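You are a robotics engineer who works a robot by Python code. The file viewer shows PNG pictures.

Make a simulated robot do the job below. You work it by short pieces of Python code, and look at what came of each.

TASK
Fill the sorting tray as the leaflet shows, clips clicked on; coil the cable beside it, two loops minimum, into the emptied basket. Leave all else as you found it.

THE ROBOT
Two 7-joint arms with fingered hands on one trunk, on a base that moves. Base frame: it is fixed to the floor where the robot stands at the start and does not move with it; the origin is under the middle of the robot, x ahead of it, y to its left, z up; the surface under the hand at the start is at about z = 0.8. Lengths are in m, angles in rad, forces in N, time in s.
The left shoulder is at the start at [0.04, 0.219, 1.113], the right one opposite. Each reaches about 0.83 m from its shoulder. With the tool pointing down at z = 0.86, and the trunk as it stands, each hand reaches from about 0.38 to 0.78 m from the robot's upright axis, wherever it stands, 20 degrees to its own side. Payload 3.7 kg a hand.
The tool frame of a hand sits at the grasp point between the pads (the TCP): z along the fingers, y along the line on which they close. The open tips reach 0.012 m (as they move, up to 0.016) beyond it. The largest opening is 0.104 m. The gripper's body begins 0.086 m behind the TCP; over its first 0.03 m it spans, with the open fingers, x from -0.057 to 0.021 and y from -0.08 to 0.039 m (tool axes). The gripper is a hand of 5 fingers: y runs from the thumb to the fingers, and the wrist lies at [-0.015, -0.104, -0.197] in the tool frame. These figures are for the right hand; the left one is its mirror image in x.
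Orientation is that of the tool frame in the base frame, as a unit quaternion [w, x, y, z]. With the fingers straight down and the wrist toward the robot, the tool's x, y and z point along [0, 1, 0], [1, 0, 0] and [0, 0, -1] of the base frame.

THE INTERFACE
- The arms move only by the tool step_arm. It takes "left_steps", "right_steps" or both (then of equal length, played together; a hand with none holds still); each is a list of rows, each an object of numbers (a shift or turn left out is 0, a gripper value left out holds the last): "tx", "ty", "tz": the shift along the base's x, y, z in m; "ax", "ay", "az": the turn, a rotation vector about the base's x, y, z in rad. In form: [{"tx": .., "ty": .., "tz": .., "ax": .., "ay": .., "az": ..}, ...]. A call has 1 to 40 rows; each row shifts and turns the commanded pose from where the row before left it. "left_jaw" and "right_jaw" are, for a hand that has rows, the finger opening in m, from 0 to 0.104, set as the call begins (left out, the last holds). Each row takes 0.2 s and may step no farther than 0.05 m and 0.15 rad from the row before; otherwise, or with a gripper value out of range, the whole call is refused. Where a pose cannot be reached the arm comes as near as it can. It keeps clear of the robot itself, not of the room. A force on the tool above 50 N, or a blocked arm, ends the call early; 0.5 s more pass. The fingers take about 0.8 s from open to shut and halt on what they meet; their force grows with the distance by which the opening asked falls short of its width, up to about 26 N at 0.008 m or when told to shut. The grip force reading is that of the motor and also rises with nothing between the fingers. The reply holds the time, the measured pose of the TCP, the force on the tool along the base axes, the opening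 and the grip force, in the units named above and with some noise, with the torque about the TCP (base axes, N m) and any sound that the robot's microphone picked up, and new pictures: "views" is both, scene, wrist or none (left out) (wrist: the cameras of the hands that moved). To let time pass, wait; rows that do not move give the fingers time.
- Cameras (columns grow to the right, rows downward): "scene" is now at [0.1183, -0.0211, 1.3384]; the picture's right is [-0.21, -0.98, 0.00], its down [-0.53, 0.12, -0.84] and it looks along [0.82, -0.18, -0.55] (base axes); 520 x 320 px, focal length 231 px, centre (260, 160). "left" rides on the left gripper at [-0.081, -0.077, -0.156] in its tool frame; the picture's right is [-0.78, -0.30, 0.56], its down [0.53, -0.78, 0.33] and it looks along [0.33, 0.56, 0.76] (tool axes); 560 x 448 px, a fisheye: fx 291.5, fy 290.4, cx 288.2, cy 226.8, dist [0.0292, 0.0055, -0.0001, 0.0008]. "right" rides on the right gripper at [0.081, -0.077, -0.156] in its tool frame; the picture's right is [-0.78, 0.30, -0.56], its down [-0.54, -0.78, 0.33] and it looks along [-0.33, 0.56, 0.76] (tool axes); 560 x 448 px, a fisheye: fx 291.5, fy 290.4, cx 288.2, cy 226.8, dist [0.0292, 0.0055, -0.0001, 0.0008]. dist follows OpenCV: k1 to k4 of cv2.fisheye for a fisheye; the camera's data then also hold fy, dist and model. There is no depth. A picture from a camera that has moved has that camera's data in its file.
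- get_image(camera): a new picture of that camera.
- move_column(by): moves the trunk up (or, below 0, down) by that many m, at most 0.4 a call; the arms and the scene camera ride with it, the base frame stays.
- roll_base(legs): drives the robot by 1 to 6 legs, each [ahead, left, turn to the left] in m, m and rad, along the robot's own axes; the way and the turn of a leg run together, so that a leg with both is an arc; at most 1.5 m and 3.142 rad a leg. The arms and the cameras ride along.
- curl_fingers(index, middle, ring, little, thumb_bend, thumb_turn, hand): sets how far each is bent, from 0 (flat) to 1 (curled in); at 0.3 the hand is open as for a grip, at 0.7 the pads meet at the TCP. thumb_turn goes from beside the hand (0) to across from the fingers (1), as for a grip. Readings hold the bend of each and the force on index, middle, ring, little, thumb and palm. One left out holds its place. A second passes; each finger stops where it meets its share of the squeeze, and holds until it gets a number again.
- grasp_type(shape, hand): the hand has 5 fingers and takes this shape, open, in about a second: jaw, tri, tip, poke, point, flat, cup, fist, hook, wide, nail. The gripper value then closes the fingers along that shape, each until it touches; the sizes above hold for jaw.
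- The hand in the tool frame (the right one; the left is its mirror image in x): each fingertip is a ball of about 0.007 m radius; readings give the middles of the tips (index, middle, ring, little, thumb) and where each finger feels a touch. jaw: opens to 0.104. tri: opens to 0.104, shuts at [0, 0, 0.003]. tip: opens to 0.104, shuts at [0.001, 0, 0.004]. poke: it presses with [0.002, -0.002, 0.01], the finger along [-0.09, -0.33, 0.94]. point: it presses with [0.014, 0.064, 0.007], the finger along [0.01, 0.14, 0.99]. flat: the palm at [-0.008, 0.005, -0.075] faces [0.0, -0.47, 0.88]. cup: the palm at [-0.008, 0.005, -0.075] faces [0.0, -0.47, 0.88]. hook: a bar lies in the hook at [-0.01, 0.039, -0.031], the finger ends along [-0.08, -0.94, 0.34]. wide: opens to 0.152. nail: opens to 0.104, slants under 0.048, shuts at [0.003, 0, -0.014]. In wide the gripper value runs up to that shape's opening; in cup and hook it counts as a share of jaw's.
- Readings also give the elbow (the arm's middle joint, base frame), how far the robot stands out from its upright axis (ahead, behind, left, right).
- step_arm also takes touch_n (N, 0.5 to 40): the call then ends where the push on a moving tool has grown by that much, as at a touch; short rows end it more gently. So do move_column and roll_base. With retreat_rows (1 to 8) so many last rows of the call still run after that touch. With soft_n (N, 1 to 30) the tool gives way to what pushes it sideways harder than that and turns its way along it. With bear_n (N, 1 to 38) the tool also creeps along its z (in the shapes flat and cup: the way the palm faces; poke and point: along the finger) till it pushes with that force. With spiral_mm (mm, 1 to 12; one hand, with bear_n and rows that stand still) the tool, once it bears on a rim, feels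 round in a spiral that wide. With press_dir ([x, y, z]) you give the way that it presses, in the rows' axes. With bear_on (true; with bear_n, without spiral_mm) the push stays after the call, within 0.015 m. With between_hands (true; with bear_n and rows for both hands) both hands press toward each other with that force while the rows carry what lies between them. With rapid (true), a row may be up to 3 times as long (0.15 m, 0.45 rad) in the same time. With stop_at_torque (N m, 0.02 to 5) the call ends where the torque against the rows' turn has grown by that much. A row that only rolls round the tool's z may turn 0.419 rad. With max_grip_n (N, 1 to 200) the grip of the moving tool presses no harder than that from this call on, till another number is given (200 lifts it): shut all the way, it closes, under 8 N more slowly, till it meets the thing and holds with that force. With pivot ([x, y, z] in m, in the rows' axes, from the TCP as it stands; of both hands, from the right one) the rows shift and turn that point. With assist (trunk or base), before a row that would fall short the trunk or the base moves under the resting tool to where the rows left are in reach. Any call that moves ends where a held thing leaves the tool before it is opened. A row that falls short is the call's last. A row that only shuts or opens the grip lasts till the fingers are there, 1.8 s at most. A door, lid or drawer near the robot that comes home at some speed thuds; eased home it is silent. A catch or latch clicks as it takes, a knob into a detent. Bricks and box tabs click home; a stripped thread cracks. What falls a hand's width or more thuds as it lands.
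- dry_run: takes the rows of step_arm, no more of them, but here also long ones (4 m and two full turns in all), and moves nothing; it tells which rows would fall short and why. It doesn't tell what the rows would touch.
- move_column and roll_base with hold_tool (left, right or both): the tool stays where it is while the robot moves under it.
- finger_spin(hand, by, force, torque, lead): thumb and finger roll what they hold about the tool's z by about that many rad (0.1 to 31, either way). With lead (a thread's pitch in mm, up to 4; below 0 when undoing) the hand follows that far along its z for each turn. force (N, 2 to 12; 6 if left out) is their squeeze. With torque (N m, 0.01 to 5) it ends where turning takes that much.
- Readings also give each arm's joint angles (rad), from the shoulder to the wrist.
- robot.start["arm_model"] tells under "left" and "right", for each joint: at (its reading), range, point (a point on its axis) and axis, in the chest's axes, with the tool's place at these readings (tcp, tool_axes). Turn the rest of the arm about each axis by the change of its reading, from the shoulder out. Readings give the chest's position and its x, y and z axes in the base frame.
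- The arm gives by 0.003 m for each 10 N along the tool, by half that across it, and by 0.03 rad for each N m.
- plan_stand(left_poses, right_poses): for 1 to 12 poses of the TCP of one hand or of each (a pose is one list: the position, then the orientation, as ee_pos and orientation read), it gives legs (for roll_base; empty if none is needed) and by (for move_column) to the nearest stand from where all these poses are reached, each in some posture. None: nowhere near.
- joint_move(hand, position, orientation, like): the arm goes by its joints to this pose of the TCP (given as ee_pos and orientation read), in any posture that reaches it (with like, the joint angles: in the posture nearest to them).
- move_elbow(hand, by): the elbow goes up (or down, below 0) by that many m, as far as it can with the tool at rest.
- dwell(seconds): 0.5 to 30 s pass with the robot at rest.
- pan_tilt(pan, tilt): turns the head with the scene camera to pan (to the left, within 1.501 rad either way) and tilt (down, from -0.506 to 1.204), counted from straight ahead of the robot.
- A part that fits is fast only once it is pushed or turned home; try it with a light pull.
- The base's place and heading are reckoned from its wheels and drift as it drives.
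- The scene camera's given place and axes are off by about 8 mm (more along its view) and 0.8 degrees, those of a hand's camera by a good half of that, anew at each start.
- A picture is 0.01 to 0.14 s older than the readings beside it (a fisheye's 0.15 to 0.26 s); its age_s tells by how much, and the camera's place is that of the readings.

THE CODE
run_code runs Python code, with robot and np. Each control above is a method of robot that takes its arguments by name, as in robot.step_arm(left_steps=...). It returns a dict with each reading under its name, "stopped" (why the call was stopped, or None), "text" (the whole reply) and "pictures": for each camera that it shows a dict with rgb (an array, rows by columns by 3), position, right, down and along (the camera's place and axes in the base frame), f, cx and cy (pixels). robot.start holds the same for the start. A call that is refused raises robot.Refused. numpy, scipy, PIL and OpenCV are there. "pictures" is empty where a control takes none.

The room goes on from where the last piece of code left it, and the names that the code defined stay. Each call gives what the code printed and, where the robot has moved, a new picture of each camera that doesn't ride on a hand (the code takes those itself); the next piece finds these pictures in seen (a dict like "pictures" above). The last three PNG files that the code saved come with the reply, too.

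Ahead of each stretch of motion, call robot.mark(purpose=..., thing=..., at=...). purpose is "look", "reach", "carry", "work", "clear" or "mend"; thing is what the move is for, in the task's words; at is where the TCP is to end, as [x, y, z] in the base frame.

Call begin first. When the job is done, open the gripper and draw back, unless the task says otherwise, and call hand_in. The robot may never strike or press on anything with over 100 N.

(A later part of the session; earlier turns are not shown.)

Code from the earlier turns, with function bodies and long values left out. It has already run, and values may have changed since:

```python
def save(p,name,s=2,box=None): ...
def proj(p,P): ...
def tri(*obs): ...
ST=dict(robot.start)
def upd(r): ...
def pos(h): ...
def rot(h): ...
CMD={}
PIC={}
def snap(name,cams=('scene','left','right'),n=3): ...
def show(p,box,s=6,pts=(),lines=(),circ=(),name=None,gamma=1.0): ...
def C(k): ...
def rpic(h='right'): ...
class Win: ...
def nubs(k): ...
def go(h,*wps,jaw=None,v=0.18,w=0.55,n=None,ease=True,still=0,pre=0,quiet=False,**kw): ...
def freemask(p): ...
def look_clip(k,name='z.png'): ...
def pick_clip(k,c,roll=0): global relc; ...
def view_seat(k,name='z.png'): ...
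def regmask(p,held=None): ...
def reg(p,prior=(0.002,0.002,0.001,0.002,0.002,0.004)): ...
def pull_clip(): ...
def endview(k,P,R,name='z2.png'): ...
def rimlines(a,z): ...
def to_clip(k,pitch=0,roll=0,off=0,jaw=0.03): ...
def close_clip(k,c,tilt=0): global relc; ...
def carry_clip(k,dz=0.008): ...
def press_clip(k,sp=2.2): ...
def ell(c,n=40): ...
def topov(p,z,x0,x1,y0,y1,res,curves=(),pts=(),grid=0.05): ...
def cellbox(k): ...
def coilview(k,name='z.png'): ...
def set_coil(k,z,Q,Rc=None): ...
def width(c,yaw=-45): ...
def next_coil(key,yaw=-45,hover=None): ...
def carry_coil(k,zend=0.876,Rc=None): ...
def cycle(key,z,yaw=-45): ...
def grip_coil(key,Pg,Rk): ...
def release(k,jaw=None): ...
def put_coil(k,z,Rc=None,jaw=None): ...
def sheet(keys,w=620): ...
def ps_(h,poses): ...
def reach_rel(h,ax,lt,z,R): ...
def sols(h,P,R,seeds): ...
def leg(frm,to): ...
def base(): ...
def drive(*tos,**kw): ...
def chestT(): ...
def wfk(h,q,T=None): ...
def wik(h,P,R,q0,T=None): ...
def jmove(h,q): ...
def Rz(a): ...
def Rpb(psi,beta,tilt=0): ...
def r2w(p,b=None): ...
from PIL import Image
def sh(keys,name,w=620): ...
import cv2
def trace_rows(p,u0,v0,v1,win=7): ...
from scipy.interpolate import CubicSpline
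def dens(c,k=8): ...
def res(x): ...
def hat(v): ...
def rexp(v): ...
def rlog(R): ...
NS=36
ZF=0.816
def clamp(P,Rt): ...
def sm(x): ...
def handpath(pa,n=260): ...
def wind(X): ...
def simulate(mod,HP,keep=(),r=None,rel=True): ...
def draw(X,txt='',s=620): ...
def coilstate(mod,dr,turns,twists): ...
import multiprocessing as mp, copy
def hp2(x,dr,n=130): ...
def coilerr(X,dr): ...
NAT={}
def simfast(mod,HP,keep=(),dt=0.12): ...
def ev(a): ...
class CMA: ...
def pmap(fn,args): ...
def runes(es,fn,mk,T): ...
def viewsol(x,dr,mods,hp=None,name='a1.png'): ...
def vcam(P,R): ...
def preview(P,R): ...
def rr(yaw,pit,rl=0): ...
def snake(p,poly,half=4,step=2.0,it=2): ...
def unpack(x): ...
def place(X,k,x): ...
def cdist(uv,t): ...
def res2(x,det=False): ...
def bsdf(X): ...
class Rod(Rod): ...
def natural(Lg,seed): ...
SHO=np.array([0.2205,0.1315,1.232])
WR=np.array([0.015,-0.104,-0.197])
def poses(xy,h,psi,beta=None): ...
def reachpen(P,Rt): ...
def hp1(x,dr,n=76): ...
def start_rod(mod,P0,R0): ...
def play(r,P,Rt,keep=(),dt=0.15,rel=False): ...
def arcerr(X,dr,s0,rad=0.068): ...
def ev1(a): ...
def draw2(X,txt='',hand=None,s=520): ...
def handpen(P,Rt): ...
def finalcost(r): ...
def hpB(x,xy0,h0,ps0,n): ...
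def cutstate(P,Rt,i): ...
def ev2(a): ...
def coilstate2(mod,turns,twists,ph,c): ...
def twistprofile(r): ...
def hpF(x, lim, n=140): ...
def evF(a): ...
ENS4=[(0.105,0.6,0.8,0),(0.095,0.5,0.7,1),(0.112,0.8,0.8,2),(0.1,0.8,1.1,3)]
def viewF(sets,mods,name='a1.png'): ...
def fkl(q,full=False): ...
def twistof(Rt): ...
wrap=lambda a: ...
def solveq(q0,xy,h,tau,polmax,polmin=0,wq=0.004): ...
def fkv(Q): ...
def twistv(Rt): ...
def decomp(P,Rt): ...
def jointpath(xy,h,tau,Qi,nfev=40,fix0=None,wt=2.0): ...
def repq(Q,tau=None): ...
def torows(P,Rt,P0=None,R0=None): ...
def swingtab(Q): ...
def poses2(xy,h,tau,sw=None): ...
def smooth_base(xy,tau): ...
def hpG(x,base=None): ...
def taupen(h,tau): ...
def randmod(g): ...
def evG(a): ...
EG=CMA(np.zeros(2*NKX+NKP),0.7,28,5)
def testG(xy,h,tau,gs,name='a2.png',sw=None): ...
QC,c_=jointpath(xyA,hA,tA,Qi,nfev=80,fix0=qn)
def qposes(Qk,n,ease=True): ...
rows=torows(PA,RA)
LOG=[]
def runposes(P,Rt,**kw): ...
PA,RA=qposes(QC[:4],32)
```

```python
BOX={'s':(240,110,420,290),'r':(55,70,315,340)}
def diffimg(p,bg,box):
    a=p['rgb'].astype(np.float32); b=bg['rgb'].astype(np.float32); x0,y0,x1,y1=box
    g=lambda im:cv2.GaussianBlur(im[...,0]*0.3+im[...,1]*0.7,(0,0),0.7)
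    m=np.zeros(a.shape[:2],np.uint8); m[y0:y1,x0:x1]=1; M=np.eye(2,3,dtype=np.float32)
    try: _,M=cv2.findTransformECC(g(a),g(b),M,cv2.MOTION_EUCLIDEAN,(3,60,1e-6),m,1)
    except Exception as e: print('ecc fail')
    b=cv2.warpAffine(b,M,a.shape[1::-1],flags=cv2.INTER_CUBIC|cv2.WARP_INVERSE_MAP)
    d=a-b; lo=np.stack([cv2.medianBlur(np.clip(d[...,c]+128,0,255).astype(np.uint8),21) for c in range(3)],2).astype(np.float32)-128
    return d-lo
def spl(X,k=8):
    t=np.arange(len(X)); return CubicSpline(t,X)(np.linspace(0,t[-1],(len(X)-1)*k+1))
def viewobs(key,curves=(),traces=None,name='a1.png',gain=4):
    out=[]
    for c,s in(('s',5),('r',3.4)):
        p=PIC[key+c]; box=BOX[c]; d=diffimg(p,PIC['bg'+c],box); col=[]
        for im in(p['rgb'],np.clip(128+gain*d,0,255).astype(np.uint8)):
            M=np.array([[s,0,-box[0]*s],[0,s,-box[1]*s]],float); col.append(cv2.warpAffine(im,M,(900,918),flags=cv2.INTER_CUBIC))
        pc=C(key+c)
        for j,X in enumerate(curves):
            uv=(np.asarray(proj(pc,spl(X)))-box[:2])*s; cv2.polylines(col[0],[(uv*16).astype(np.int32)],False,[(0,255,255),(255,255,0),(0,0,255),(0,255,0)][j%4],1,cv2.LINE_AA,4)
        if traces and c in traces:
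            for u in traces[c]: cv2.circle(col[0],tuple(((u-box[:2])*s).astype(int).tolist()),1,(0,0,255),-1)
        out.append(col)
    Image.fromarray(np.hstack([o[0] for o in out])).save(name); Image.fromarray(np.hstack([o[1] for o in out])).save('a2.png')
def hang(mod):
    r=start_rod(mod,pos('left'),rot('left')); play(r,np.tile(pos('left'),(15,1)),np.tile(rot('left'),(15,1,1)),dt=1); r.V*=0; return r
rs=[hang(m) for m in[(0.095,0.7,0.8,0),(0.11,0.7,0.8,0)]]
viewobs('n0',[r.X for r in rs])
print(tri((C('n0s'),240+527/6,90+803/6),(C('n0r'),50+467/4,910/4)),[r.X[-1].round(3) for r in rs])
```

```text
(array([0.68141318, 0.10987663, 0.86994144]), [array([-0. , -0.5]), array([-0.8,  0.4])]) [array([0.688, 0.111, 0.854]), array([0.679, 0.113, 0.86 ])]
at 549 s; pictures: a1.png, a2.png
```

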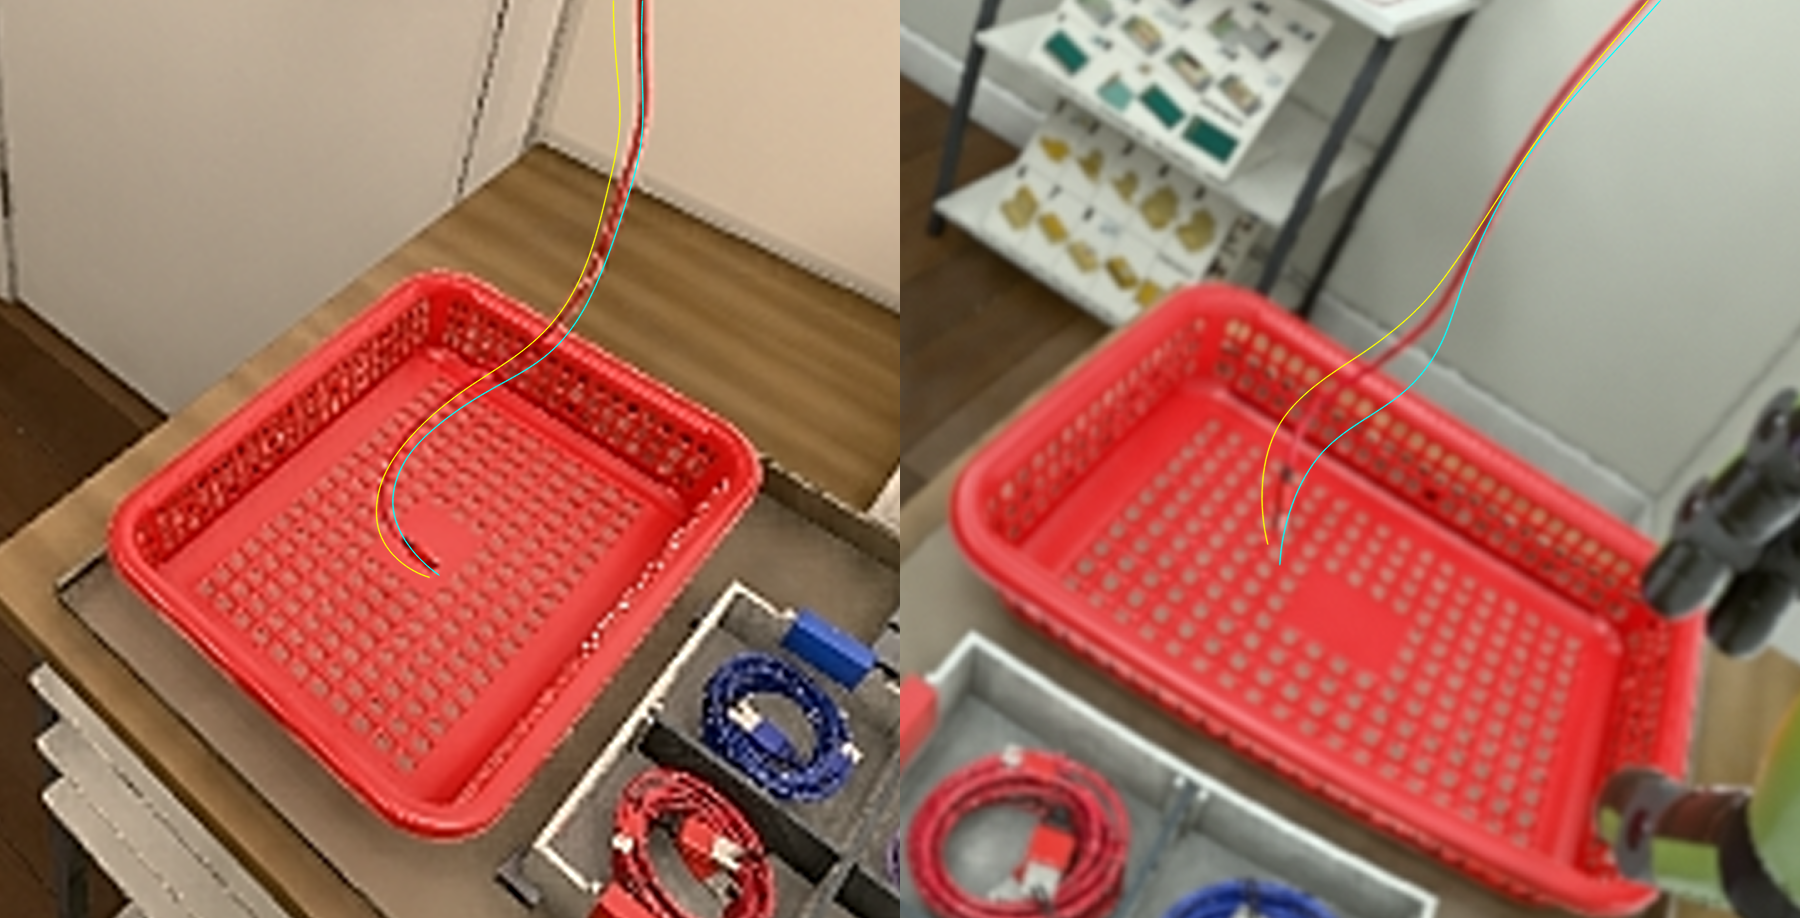

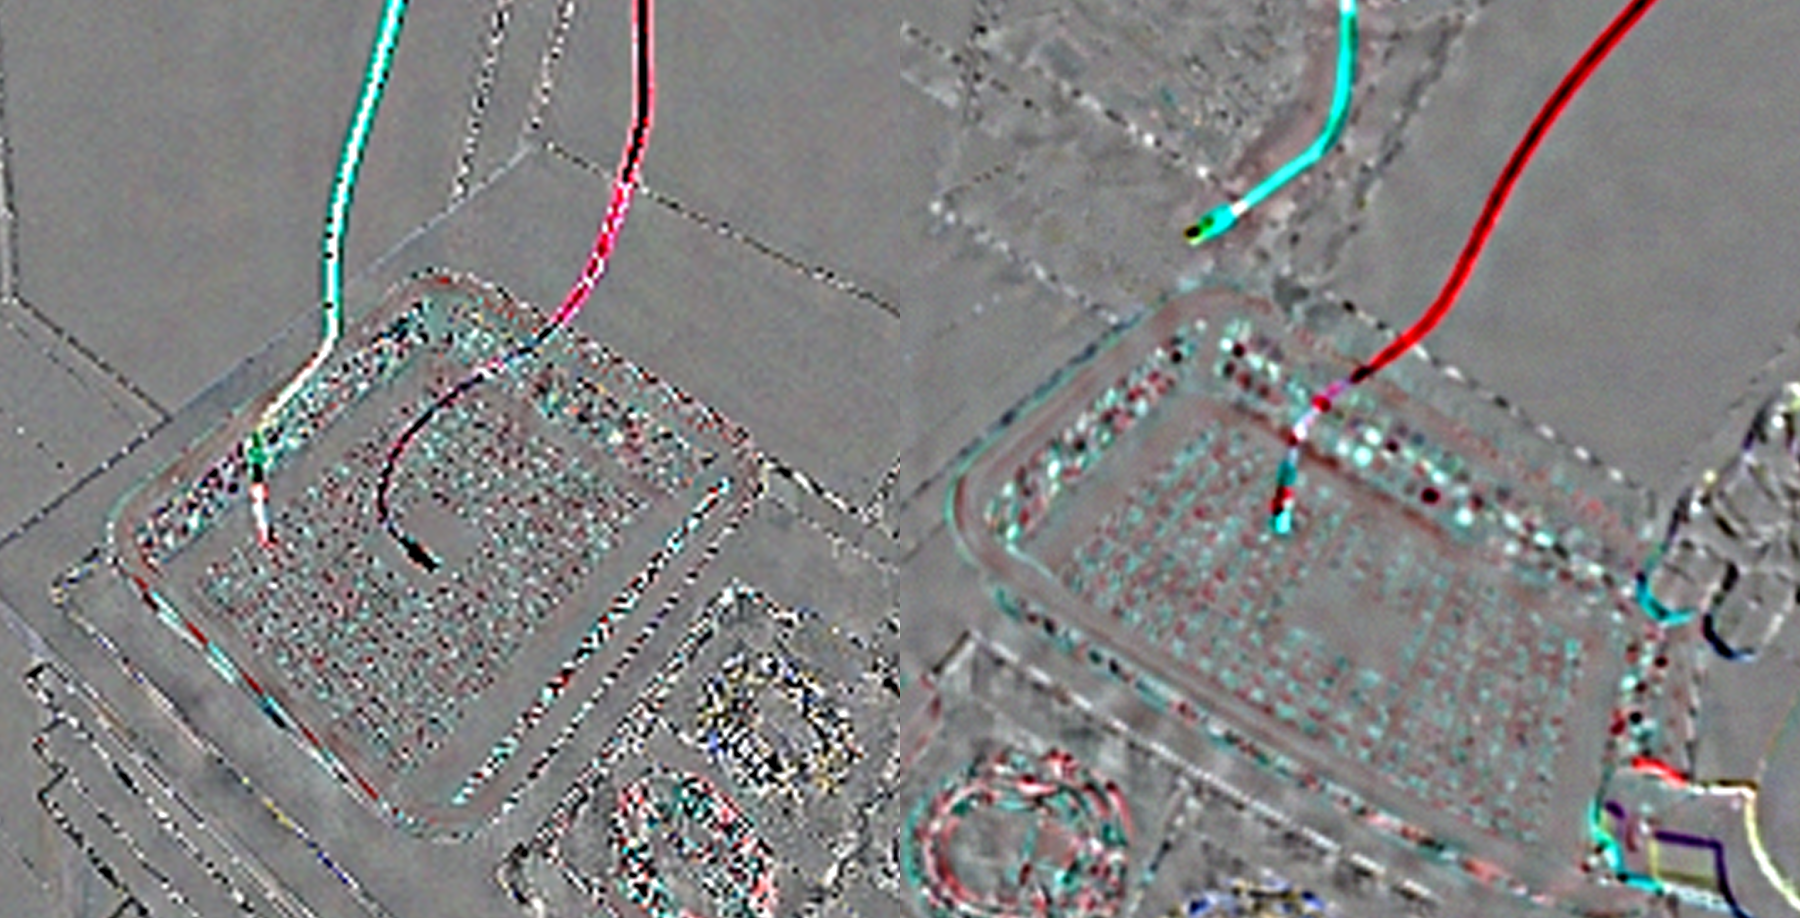

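```python
import types
_c=Rod.step.__code__; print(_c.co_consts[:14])
Rod.step.__code__=_c.replace(co_consts=tuple(2000.0 if (isinstance(k,float) and k==300.0) else k for k in _c.co_consts))
LS=1.025/NS; SN=np.r_[0,np.cumsum(np.r_[0.022,np.full(NS,LS)])]; NAT.clear()
rs=[hang(m) for m in[(0.095,0.7,0.8,0),(0.102,0.7,0.8,0),(0.11,0.7,0.8,0)]]; print([r.X[-1].round(3) for r in rs])
SW=swingtab(QC[3:]); xyn,hn,tn,poln=decomp(pos('left')[None],rot('left')[None]); print(xyn,hn,tn,poln)
def anchor(P,Rt,P0,R0,k=8):
    w=1-sm(np.arange(len(P))/k); dR=rlog(R0@Rt[0].T); return P+np.outer(w,P0-P[0]),rexp(np.outer(w,dR))@Rt
class Plan:
    def __init__(s,xy,h,tau,nk,np_):
        s.xy,s.h,s.tau,s.nk,s.np=xy,h,tau,nk,np_; u=np.linspace(0,1,len(h)); s.P0,s.R0=pos('left').copy(),rot('left').copy(); s.sw=SW
        s.Bx=CubicSpline(np.linspace(0,1,nk+1),np.eye(nk+1),bc_type='natural')(u)[:,1:]; s.Bt=CubicSpline(np.linspace(0,1,np_+1),np.eye(np_+1),bc_type='natural')(u)[:,1:]; s.n=2*nk+np_
    def arr(s,x): return s.xy+0.02*s.Bx@x[:2*s.nk].reshape(-1,2),s.h,s.tau+18*s.Bt@x[2*s.nk:]
    def poses(s,x): return anchor(*poses2(*s.arr(x),s.sw),s.P0,s.R0)
def lim2(h,tau):
    lo=np.interp(h,[0,0.1,0.25,0.45,0.6,0.8,1],[-250,-230,-160,-70,-30,0,20])
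    return 2e-4*np.maximum(lo-tau,0).max()+2e-4*np.maximum(tau-165,0).max()+3e-5*np.maximum(np.diff(tau),0).sum()
def costP(pl,x,r0,noise=None):
    xy,h,tau=pl.arr(x); P,Rt=pl.poses(x); r=copy.copy(r0); r.rim=0
    e=0.5*handpen(P,Rt)+lim2(h,tau)+0.3*max(np.linalg.norm(P+Rt@WR-SHO,axis=1).max()-0.597,0)+0.004*np.linalg.norm(np.diff(xy,axis=0),axis=1).sum()+0.0002*np.mean(x**2)
    if noise is not None:
        w=sm(np.arange(len(P))/10); P=P+np.outer(w,noise[:3])*np.c_[w*0+1,w*0+1,sm(h/0.2)]
    ks=[(int(np.argmin(abs(h-hh))),s0,wt) for hh,s0,wt in((0.64,0.75,0.25),(0.44,0.56,0.25),(0.25,0.36,0.25),(0.0,0,0.15)) if hh<h[0]-0.05 or hh==0]
    fr=play(r,P,Rt,keep=[k[0] for k in ks],rel=True)
    e+=finalcost(r)+sum(k[2]*arcerr(X,-1,k[1],0.063) for k,X in zip(ks,fr))
    return e if np.isfinite(e) else 1
def randmod(g):
    rg=np.random.default_rng(2000+g)
    return (round(rg.uniform(0.093,0.11),4),round(rg.uniform(0.45,1.0),3),round(np.exp(rg.uniform(np.log(0.6),np.log(1.4))),3),int(g%40))
POP=[hang(randmod(g)) for g in range(96)]; NOI=np.random.default_rng(5).normal(0,0.003,(997,3))
xy_,h_,t_=hpG(EG.m); h_=h_-0.018*sm(h_/0.8); t_=np.where(h_>0.92,np.maximum(t_,152),t_)
u=sm(np.arange(10)/10); xy0=xy_[0]+[0,0.015]; xy_[:8]+=np.outer(1-np.arange(8)/8,[0,0.015])
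PL=Plan(np.vstack([xyn+np.outer(u,xy0-xyn[0]),xy_]),np.r_[hn+(h_[0]-hn)*np.arange(10)/10,h_],np.r_[tn+u*(t_[0]-tn),t_],17,9)
def evP(a): return np.mean([min(costP(PL,a[0],POP[g%len(POP)],NOI[g%997]),0.14) for g in a[1]])
EP=CMA(np.zeros(PL.n),0.45,24,7)
runes(EP,evP,lambda x,g:(x,(2*g,2*g+1)),560)
```

```text
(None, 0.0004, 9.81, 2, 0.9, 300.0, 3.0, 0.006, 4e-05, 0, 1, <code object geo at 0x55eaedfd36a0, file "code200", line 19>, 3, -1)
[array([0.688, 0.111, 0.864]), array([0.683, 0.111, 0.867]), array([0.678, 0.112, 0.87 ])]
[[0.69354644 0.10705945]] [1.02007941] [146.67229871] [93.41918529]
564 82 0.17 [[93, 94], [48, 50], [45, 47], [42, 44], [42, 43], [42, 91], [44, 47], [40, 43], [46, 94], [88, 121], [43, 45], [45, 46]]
at 549 s; pictures: none, as the robot has not moved
```

```python
runes(EP,evP,lambda x,g:(x,(2*g,2*g+1)),540)
def testP(pl,x,pop,nv=2):
    P,Rt=pl.poses(x); n=len(P); xy,h,tau=pl.arr(x); ii=np.linspace(0,n-1,12).astype(int)
    print([(round(h[i],2),xy[i].round(3).tolist(),int(tau[i])) for i in np.linspace(0,n-1,min(n,20)).astype(int)],'hand',round(handpen(P,Rt),4))
    def one(r0):
        r=copy.copy(r0); r.rim=0; fr=play(r,P,Rt,keep=ii[1:],rel=True); return fr,r.rim,(r.B**(1/3),r.mu,r.K[1,0]/r.K[1,1])
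    out=pmap(one,list(pop)); ims=[]; rows=[]
    for j,(fr,rim,mod) in enumerate(out):
        X=fr[-1]; im=draw2(X,'%.2f %.2f r%d'%(*np.abs(wind(X)),rim)); cv2.putText(im,'%.3f %.2f %.2f'%mod[:3],(2,220),0,0.4,(0,0,0),1,cv2.LINE_AA); ims.append(im)
        if j<nv: rows.append(np.hstack(([draw2(X,'h%.2f'%(X[0,2]-ZF)) for X in fr]+[im*0+255]*12)[:12]))
    ims+=[ims[0]*0+255]*(-len(ims)%12)
    Image.fromarray(np.vstack(rows+[np.hstack(ims[i:i+12]) for i in range(0,len(ims),12)])).save('a1.png')
    W_=np.array([np.abs(wind(o[0][-1])) for o in out]); print('ok',np.mean((W_[:,0]>2.2)&(W_[:,1]>2.0)),np.mean(W_[:,0]>2.2),np.median(W_,0))
testP(PL,EP.m,POP[:48])
```

```text
542 163 0.15 [[43, 44], [46, 48], [50, 52], [45, 47], [95, 98], [54, 56], [92, 140], [55, 61], [43, 44], [40, 42], [41, 44], [92, 93]]
[(np.float64(1.02), [0.694, 0.107], 146), (np.float64(0.99), [0.68, 0.061], 150), (np.float64(0.94), [0.648, 0.063], 158), (np.float64(0.88), [0.496, 0.198], 152), (np.float64(0.82), [0.553, 0.226], 119), (np.float64(0.76), [0.671, 0.067], 72), (np.float64(0.7), [0.611, -0.024], 31), (np.float64(0.64), [0.573, -0.002], 15), (np.float64(0.58), [0.569, 0.063], 14), (np.float64(0.52), [0.639, 0.113], -15), (np.float64(0.46), [0.712, 0.164], -32), (np.float64(0.4), [0.722, 0.17], -36), (np.float64(0.34), [0.766, 0.118], -38), (np.float64(0.29), [0.773, 0.053], -67), (np.float64(0.23), [0.689, 0.062], -137), (np.float64(0.17), [0.572, 0.122], -193), (np.float64(0.12), [0.607, 0.191], -219), (np.float64(0.07), [0.66, 0.201], -233), (np.float64(0.04), [0.67, 0.169], -236), (np.float64(0.01), [0.676, 0.167], -240)] hand 0.0
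ok 0.7083333333333334 0.875 [2.410353   2.07844104]
at 549 s; pictures: a1.png
```

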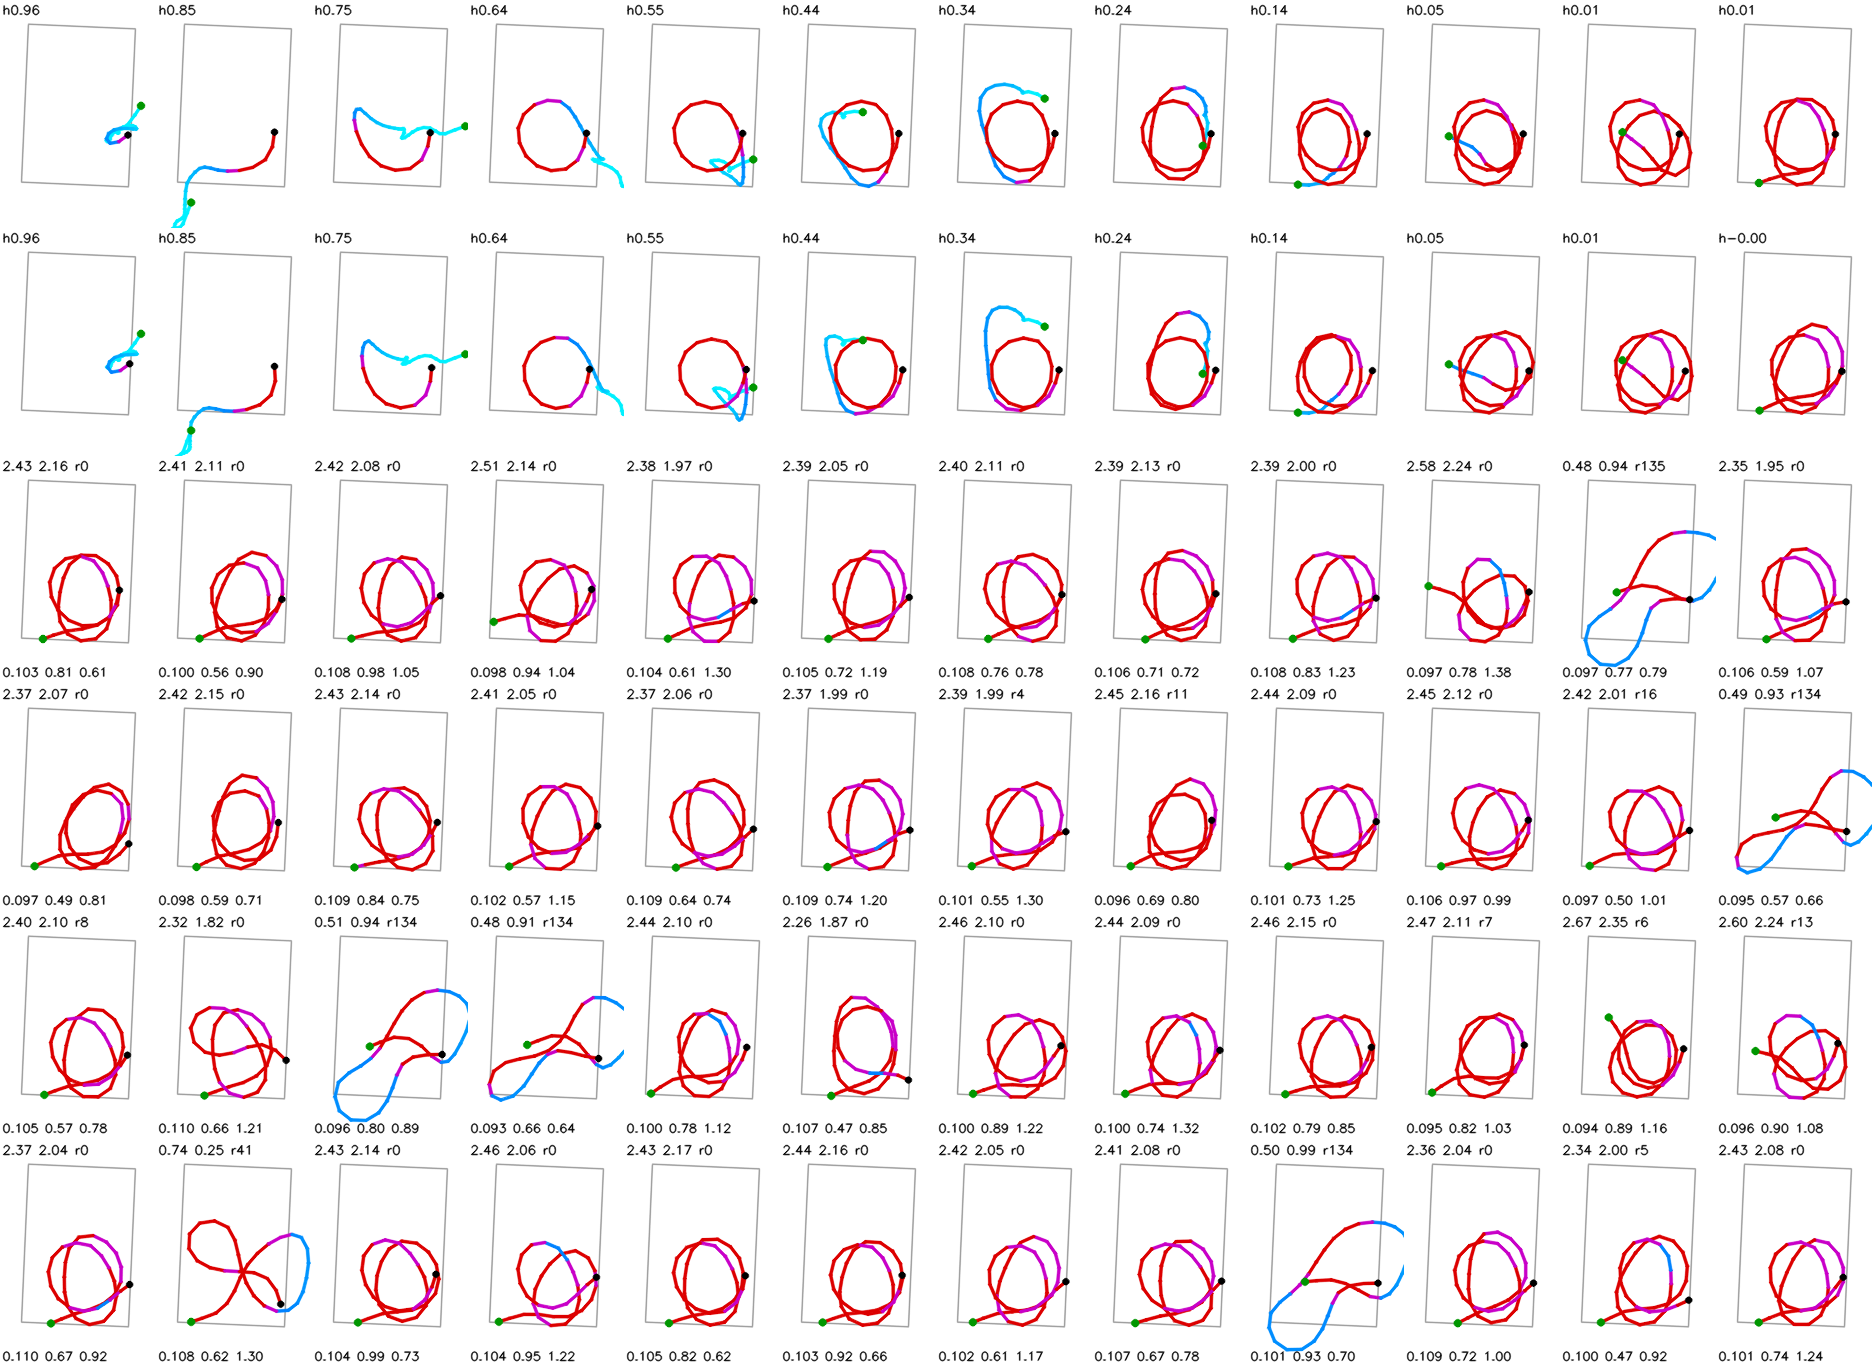

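```python
P,Rt=PL.poses(EP.m); xy,h,tau=PL.arr(EP.m); rows=[]
print(np.c_[h,xy,tau][:30:2].round(3).tolist())
for j in(10,23,26,37,0):
    r=copy.copy(POP[j]); r.rim=0; fr=play(r,P[:46],Rt[:46],keep=range(4,46,4))
    rows.append(np.hstack([draw2(X,'h%.2f tip%.3f'%(X[0,2]-ZF,X[-1,2]-ZF)) for X in fr]))
Image.fromarray(np.vstack(rows)).save('a1.png')
```

```text
[[1.02, 0.694, 0.107, 146.672], [1.012, 0.689, 0.103, 147.1], [1.005, 0.685, 0.088, 148.343], [0.997, 0.681, 0.07, 149.937], [0.99, 0.68, 0.054, 151.417], [0.982, 0.684, 0.047, 152.321], [0.967, 0.687, 0.046, 152.907], [0.951, 0.665, 0.055, 155.439], [0.936, 0.63, 0.074, 160.708], [0.92, 0.589, 0.104, 162.166], [0.905, 0.547, 0.142, 160.025], [0.889, 0.51, 0.181, 155.154], [0.874, 0.486, 0.214, 148.633], [0.859, 0.48, 0.236, 141.215], [0.843, 0.496, 0.244, 133.136]]
at 549 s; pictures: a1.png
```

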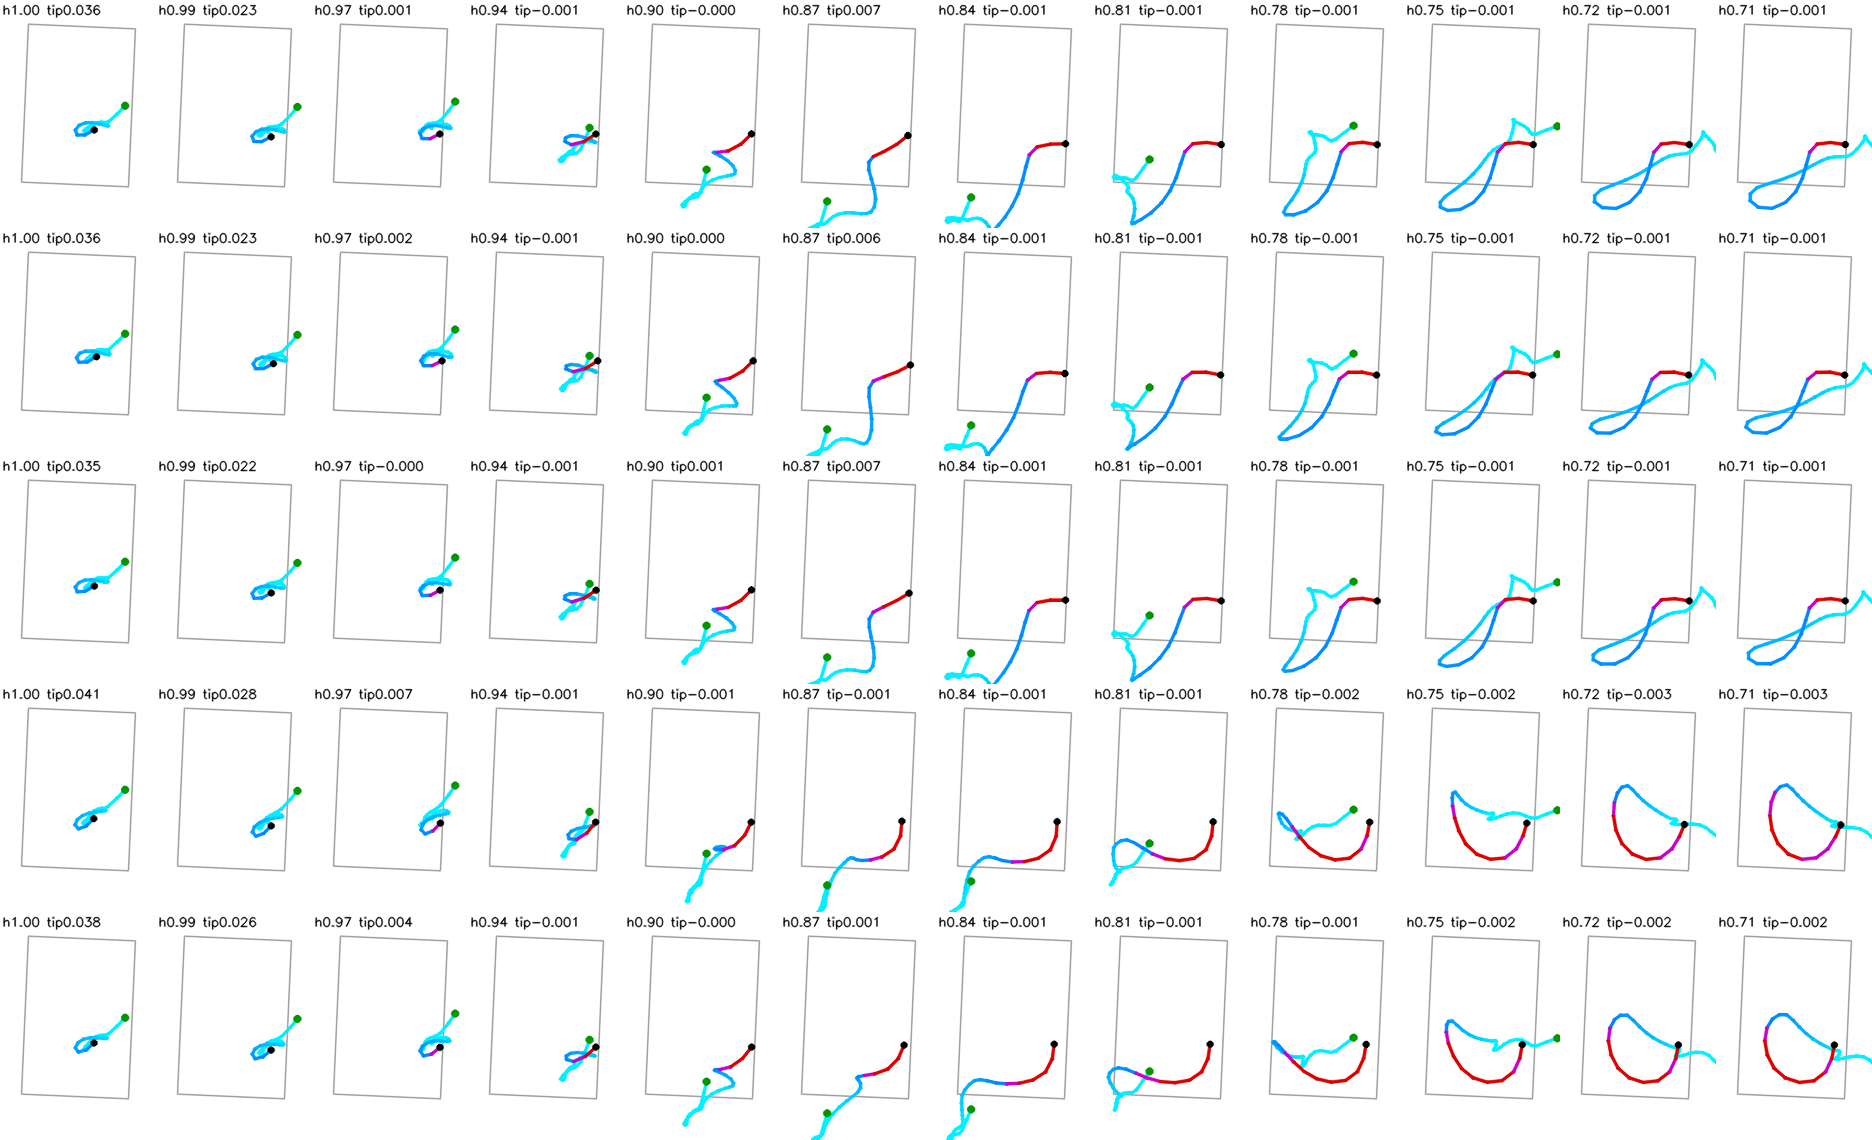

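```python
def bump(h,a,b,c,d): return sm((a-h)/(a-b))*sm((h-d)/(c-d))
POPW=[hang((round(float(l),4),m[1],m[2],m[3])) for l,m in zip(np.linspace(0.088,0.11,24),[randmod(200+g) for g in range(24)])]
NW=np.random.default_rng(3).normal(0,[0.004,0.004,7],(24,3))
r=copy.copy(POP[0]); play(r,P[:56],Rt[:56]); XN=r.X.copy()
def early(v):
    b=bump(h,0.965,0.92,0.87,0.78); out=[]
    for r0,nz in zip(POPW,NW):
        w=sm(np.arange(len(h))/10); Pp,Rp=anchor(*poses2(xy+np.outer(b,v[:2])+np.outer(w,nz[:2])+np.outer(bump(h,1.02,0.99,0.95,0.9),[0,v[3]]),h,tau+v[2]*bump(h,1.02,0.96,0.87,0.78)+w*nz[2]),PL.P0,PL.R0)
        r=copy.copy(r0); play(r,Pp[:56],Rp[:56]); out.append(np.sqrt(((r.X-XN)[SN>0.7]**2).sum(1).mean()))
    out=np.array(out); return (out>0.04).sum(),round(np.median(out)*1000,1)
G_=[(dx,dy,dt_,ty) for dx in(0,0.02,0.04) for dy in(0,0.02,0.04) for dt_ in(0,10) for ty in(0,0.008)]
for g,o in zip(G_,pmap(early,G_)): print(g,o)
```

```text
(0, 0, 0, 0) (np.int64(10), np.float64(31.6))
(0, 0, 0, 0.008) (np.int64(10), np.float64(34.7))
(0, 0, 10, 0) (np.int64(7), np.float64(27.4))
(0, 0, 10, 0.008) (np.int64(7), np.float64(26.6))
(0, 0.02, 0, 0) (np.int64(7), np.float64(31.6))
(0, 0.02, 0, 0.008) (np.int64(10), np.float64(34.5))
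(0, 0.02, 10, 0) (np.int64(6), np.float64(30.1))
(0, 0.02, 10, 0.008) (np.int64(6), np.float64(30.9))
(0, 0.04, 0, 0) (np.int64(11), np.float64(37.4))
(0, 0.04, 0, 0.008) (np.int64(11), np.float64(38.3))
(0, 0.04, 10, 0) (np.int64(8), np.float64(30.4))
(0, 0.04, 10, 0.008) (np.int64(9), np.float64(32.1))
(0.02, 0, 0, 0) (np.int64(6), np.float64(24.6))
(0.02, 0, 0, 0.008) (np.int64(10), np.float64(32.4))
(0.02, 0, 10, 0) (np.int64(5), np.float64(23.5))
(0.02, 0, 10, 0.008) (np.int64(5), np.float64(23.7))
(0.02, 0.02, 0, 0) (np.int64(6), np.float64(30.3))
(0.02, 0.02, 0, 0.008) (np.int64(8), np.float64(27.4))
(0.02, 0.02, 10, 0) (np.int64(4), np.float64(27.1))
(0.02, 0.02, 10, 0.008) (np.int64(4), np.float64(28.2))
(0.02, 0.04, 0, 0) (np.int64(9), np.float64(33.0))
(0.02, 0.04, 0, 0.008) (np.int64(11), np.float64(39.2))
(0.02, 0.04, 10, 0) (np.int64(8), np.float64(27.9))
(0.02, 0.04, 10, 0.008) (np.int64(9), np.float64(30.4))
(0.04, 0, 0, 0) (np.int64(5), np.float64(23.2))
(0.04, 0, 0, 0.008) (np.int64(7), np.float64(23.6))
(0.04, 0, 10, 0) (np.int64(3), np.float64(20.7))
(0.04, 0, 10, 0.008) (np.int64(4), np.float64(22.0))
(0.04, 0.02, 0, 0) (np.int64(4), np.float64(23.3))
(0.04, 0.02, 0, 0.008) (np.int64(7), np.float64(25.8))
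(0.04, 0.02, 10, 0) (np.int64(2), np.float64(23.4))
(0.04, 0.02, 10, 0.008) (np.int64(4), np.float64(23.5))
(0.04, 0.04, 0, 0) (np.int64(7), np.float64(29.8))
(0.04, 0.04, 0, 0.008) (np.int64(7), np.float64(29.9))
(0.04, 0.04, 10, 0) (np.int64(8), np.float64(27.2))
(0.04, 0.04, 10, 0.008) (np.int64(7), np.float64(29.5))
at 549 s; pictures: none, as the robot has not moved
```

```python
b=bump(h,0.965,0.92,0.87,0.78)
PL=Plan(xy+np.outer(b,[0.035,0.008])+np.outer(bump(h,1.02,0.99,0.95,0.9),[0,0.004]),h,tau+8*bump(h,1.02,0.96,0.87,0.78),17,9)
PL.Bx[:,:3]=0; PL.Bt[:,:1]=0; fz=sm((0.84-h)/0.06)[:,None]; PL.Bx*=fz; PL.Bt*=fz
PP=POP[:40]+POPW
def evP(a): return np.mean([min(costP(PL,a[0],PP[(g*7)%len(PP)],NOI[g%997]),0.12) for g in a[1]])
EP=CMA(np.zeros(PL.n),0.35,20,8)
runes(EP,evP,lambda x,g:(x,(3*g,3*g+1,3*g+2)),480)
testP(PL,EP.m,POP[40:64]+POPW)
```

```text
483 56 0.12 [[74, 75], [52, 52], [48, 49], [48, 49], [72, 73], [49, 50], [71, 73], [63, 65], [53, 54], [56, 57], [83, 84], [52, 52]]
[(np.float64(1.02), [0.694, 0.107], 146), (np.float64(0.99), [0.68, 0.065], 154), (np.float64(0.94), [0.665, 0.071], 166), (np.float64(0.88), [0.531, 0.206], 160), (np.float64(0.82), [0.567, 0.228], 123), (np.float64(0.76), [0.67, 0.071], 75), (np.float64(0.7), [0.606, -0.021], 34), (np.float64(0.64), [0.568, -0.013], 20), (np.float64(0.58), [0.578, 0.077], 19), (np.float64(0.52), [0.633, 0.117], -16), (np.float64(0.46), [0.706, 0.164], -45), (np.float64(0.4), [0.716, 0.175], -52), (np.float64(0.34), [0.754, 0.125], -48), (np.float64(0.29), [0.771, 0.064], -70), (np.float64(0.23), [0.691, 0.059], -135), (np.float64(0.17), [0.578, 0.103], -190), (np.float64(0.12), [0.621, 0.181], -218), (np.float64(0.07), [0.661, 0.198], -233), (np.float64(0.04), [0.678, 0.175], -239), (np.float64(0.01),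 [0.68, 0.176], -246)] hand 0.0
ok 0.7708333333333334 0.8333333333333334 [2.40177178 2.04905785]
at 549 s; pictures: a1.png
```

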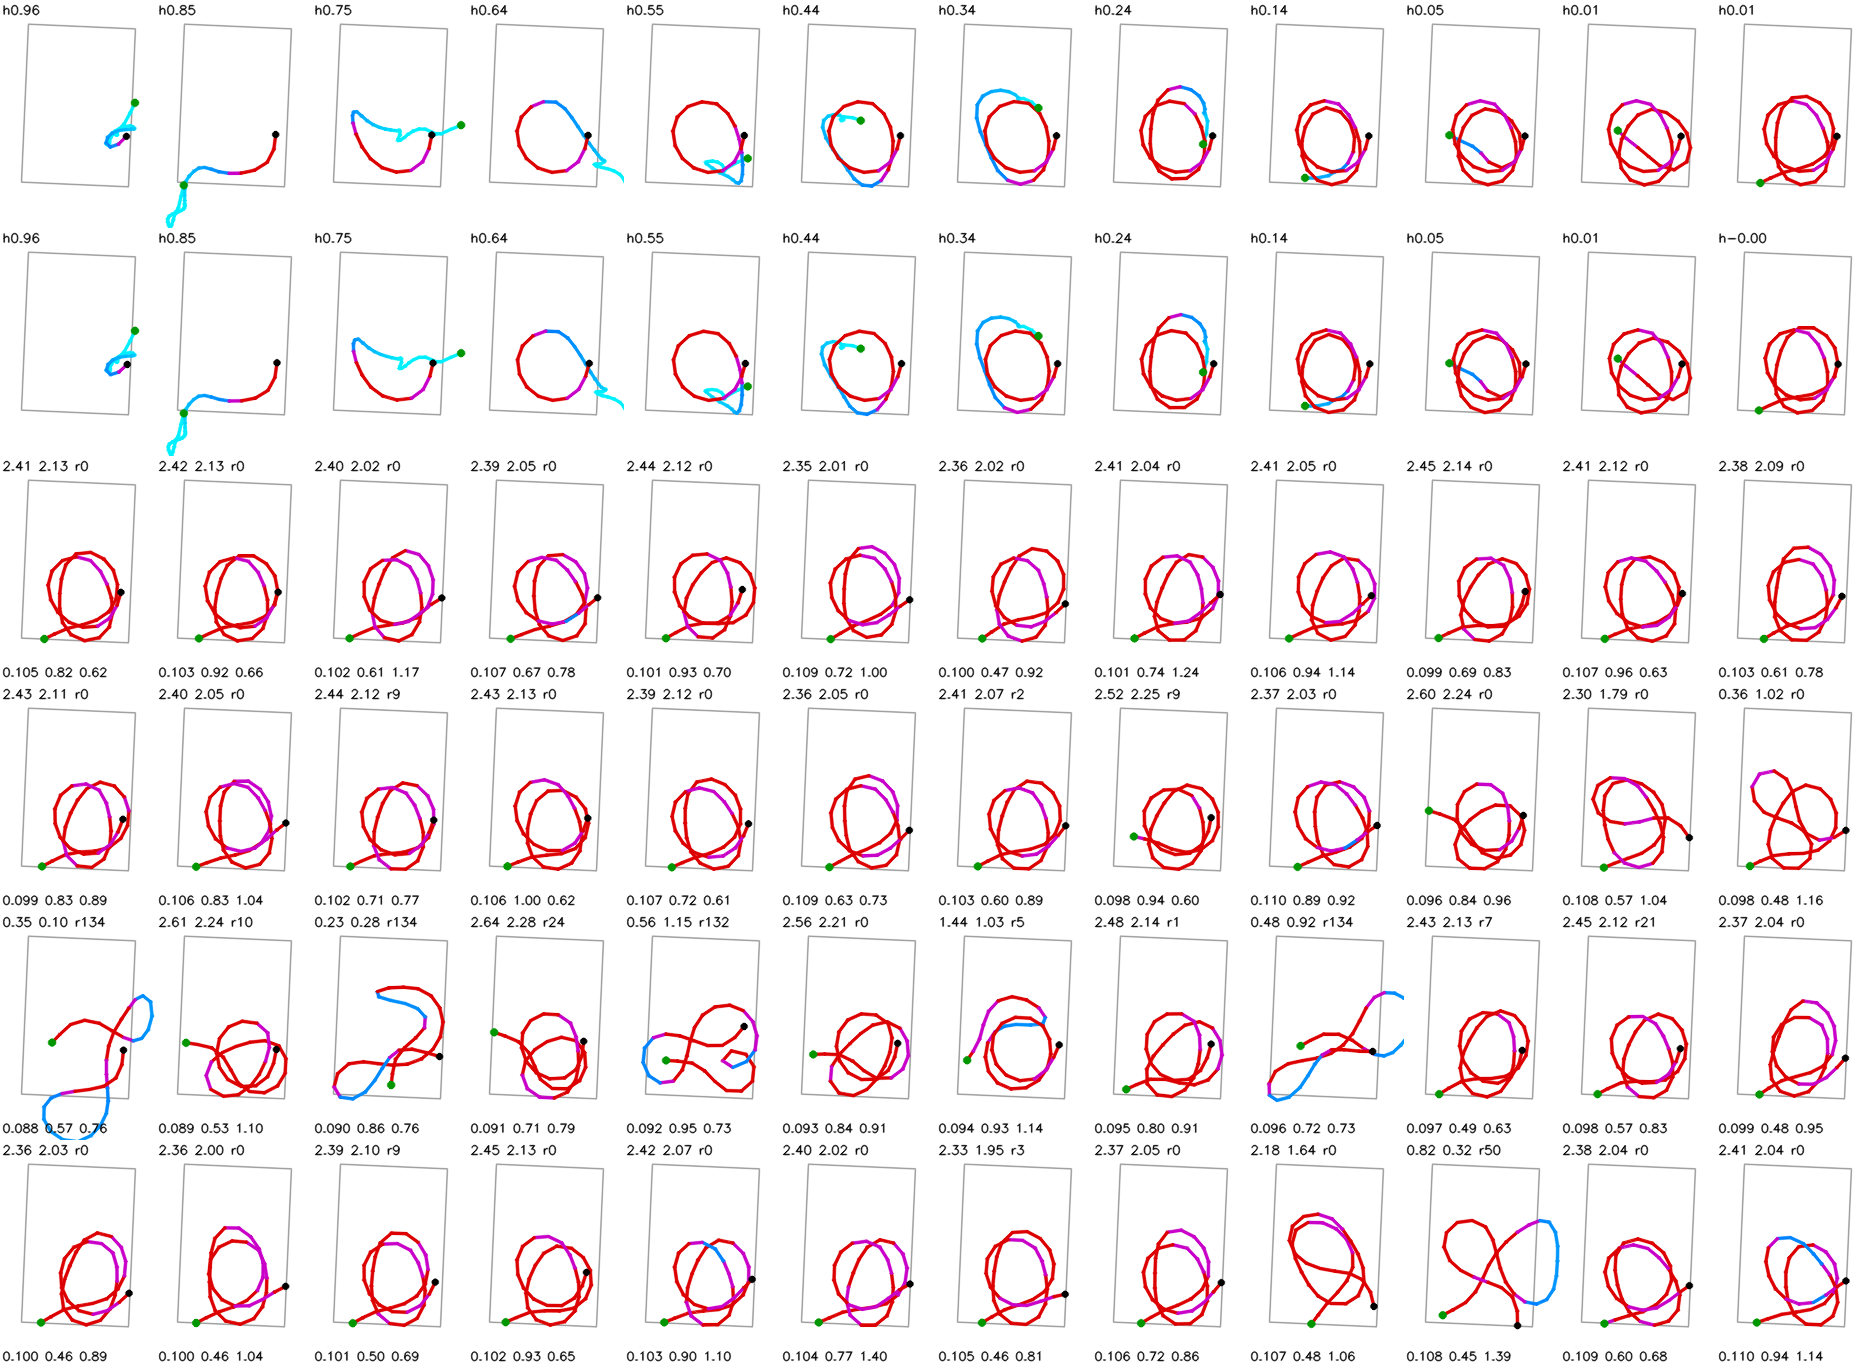

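```python
def resample(P,Rt,i1,n,i0=0):
    u=np.linspace(0,1,n+1)[1:]; u=0.35*u+0.65*sm(u); t=i0+(i1-i0)*u; i=np.minimum(t.astype(int),len(P)-2); f=t-i
    return CubicSpline(np.arange(len(P)),P)(t),rexp(rlog(Rt[i+1]@Rt[i].transpose(0,2,1))*f[:,None])@Rt[i]
def checkrest(P,Rt):
    ii=np.unique(np.linspace(0,len(P)-1,min(40,len(P))).astype(int))[1:]; return robot.dry_run(left_steps=torows(P[ii],Rt[ii]))['text'].split('left fingertips')[0]
P,Rt=PL.poses(EP.m); xy,h,tau=PL.arr(EP.m); print(checkrest(P,Rt))
I1=int(np.argmin(abs(h-0.875))); PS,RS=resample(P,Rt,I1,34); rows=torows(PS,RS)
t=robot.dry_run(left_steps=rows)['text']; print(I1,t[:80],max(np.linalg.norm([r['tx'],r['ty'],r['tz']]) for r in rows))
LOG=[]; HOV=(pos('left').copy(),rot('left').copy())
if t.startswith('every'):
    robot.mark(purpose='work',thing='cable',at=[float(v) for v in PS[-1]])
    runposes(PS,RS)
```

```text
every row is in reach

24 every row is in reach
left fingertips at the last pose, as now bent (base frame) 0.024350593786702512
stopped None err [-0.1 -0.6 -0.9] [ 0.  -0.2 -0.2] q [2.386, 0.393, -1.262, 1.368, -0.182, -1.986, 0.494] gap 0.0101 F [0.0, 0.1, -0.1] chest [0.1927, -0.0849, 1.2308] 556.8
at 557 s; pictures: scene
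```

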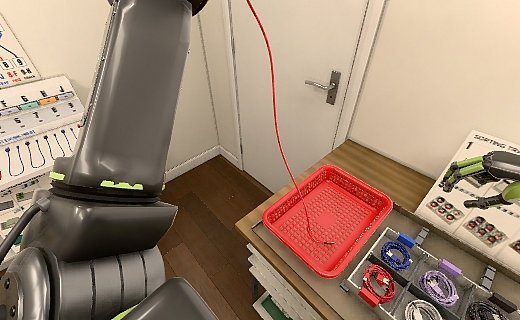

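```python
snap('n1',cams=('scene','right','left'),n=4)
def replay(r0,log=None):
    r=copy.copy(r0)
    for P_,R_,Pe,Re in (LOG if log is None else log):
        w=np.linspace(0,1,len(P_)); P_=P_+np.outer(w,Pe-P_[-1]); R_=rexp(np.outer(w,rlog(Re@R_[-1].T)))@R_
        play(r,P_,R_,dt=0.2); play(r,np.tile(Pe,(3,1)),np.tile(Re,(3,1,1)),dt=0.3)
    return r
rs=[replay(POP[j]) for j in(40,41,42)]
viewobs('n1',[r.X for r in rs])
```

```text
at 557 s; pictures: a1.png, a2.png
```

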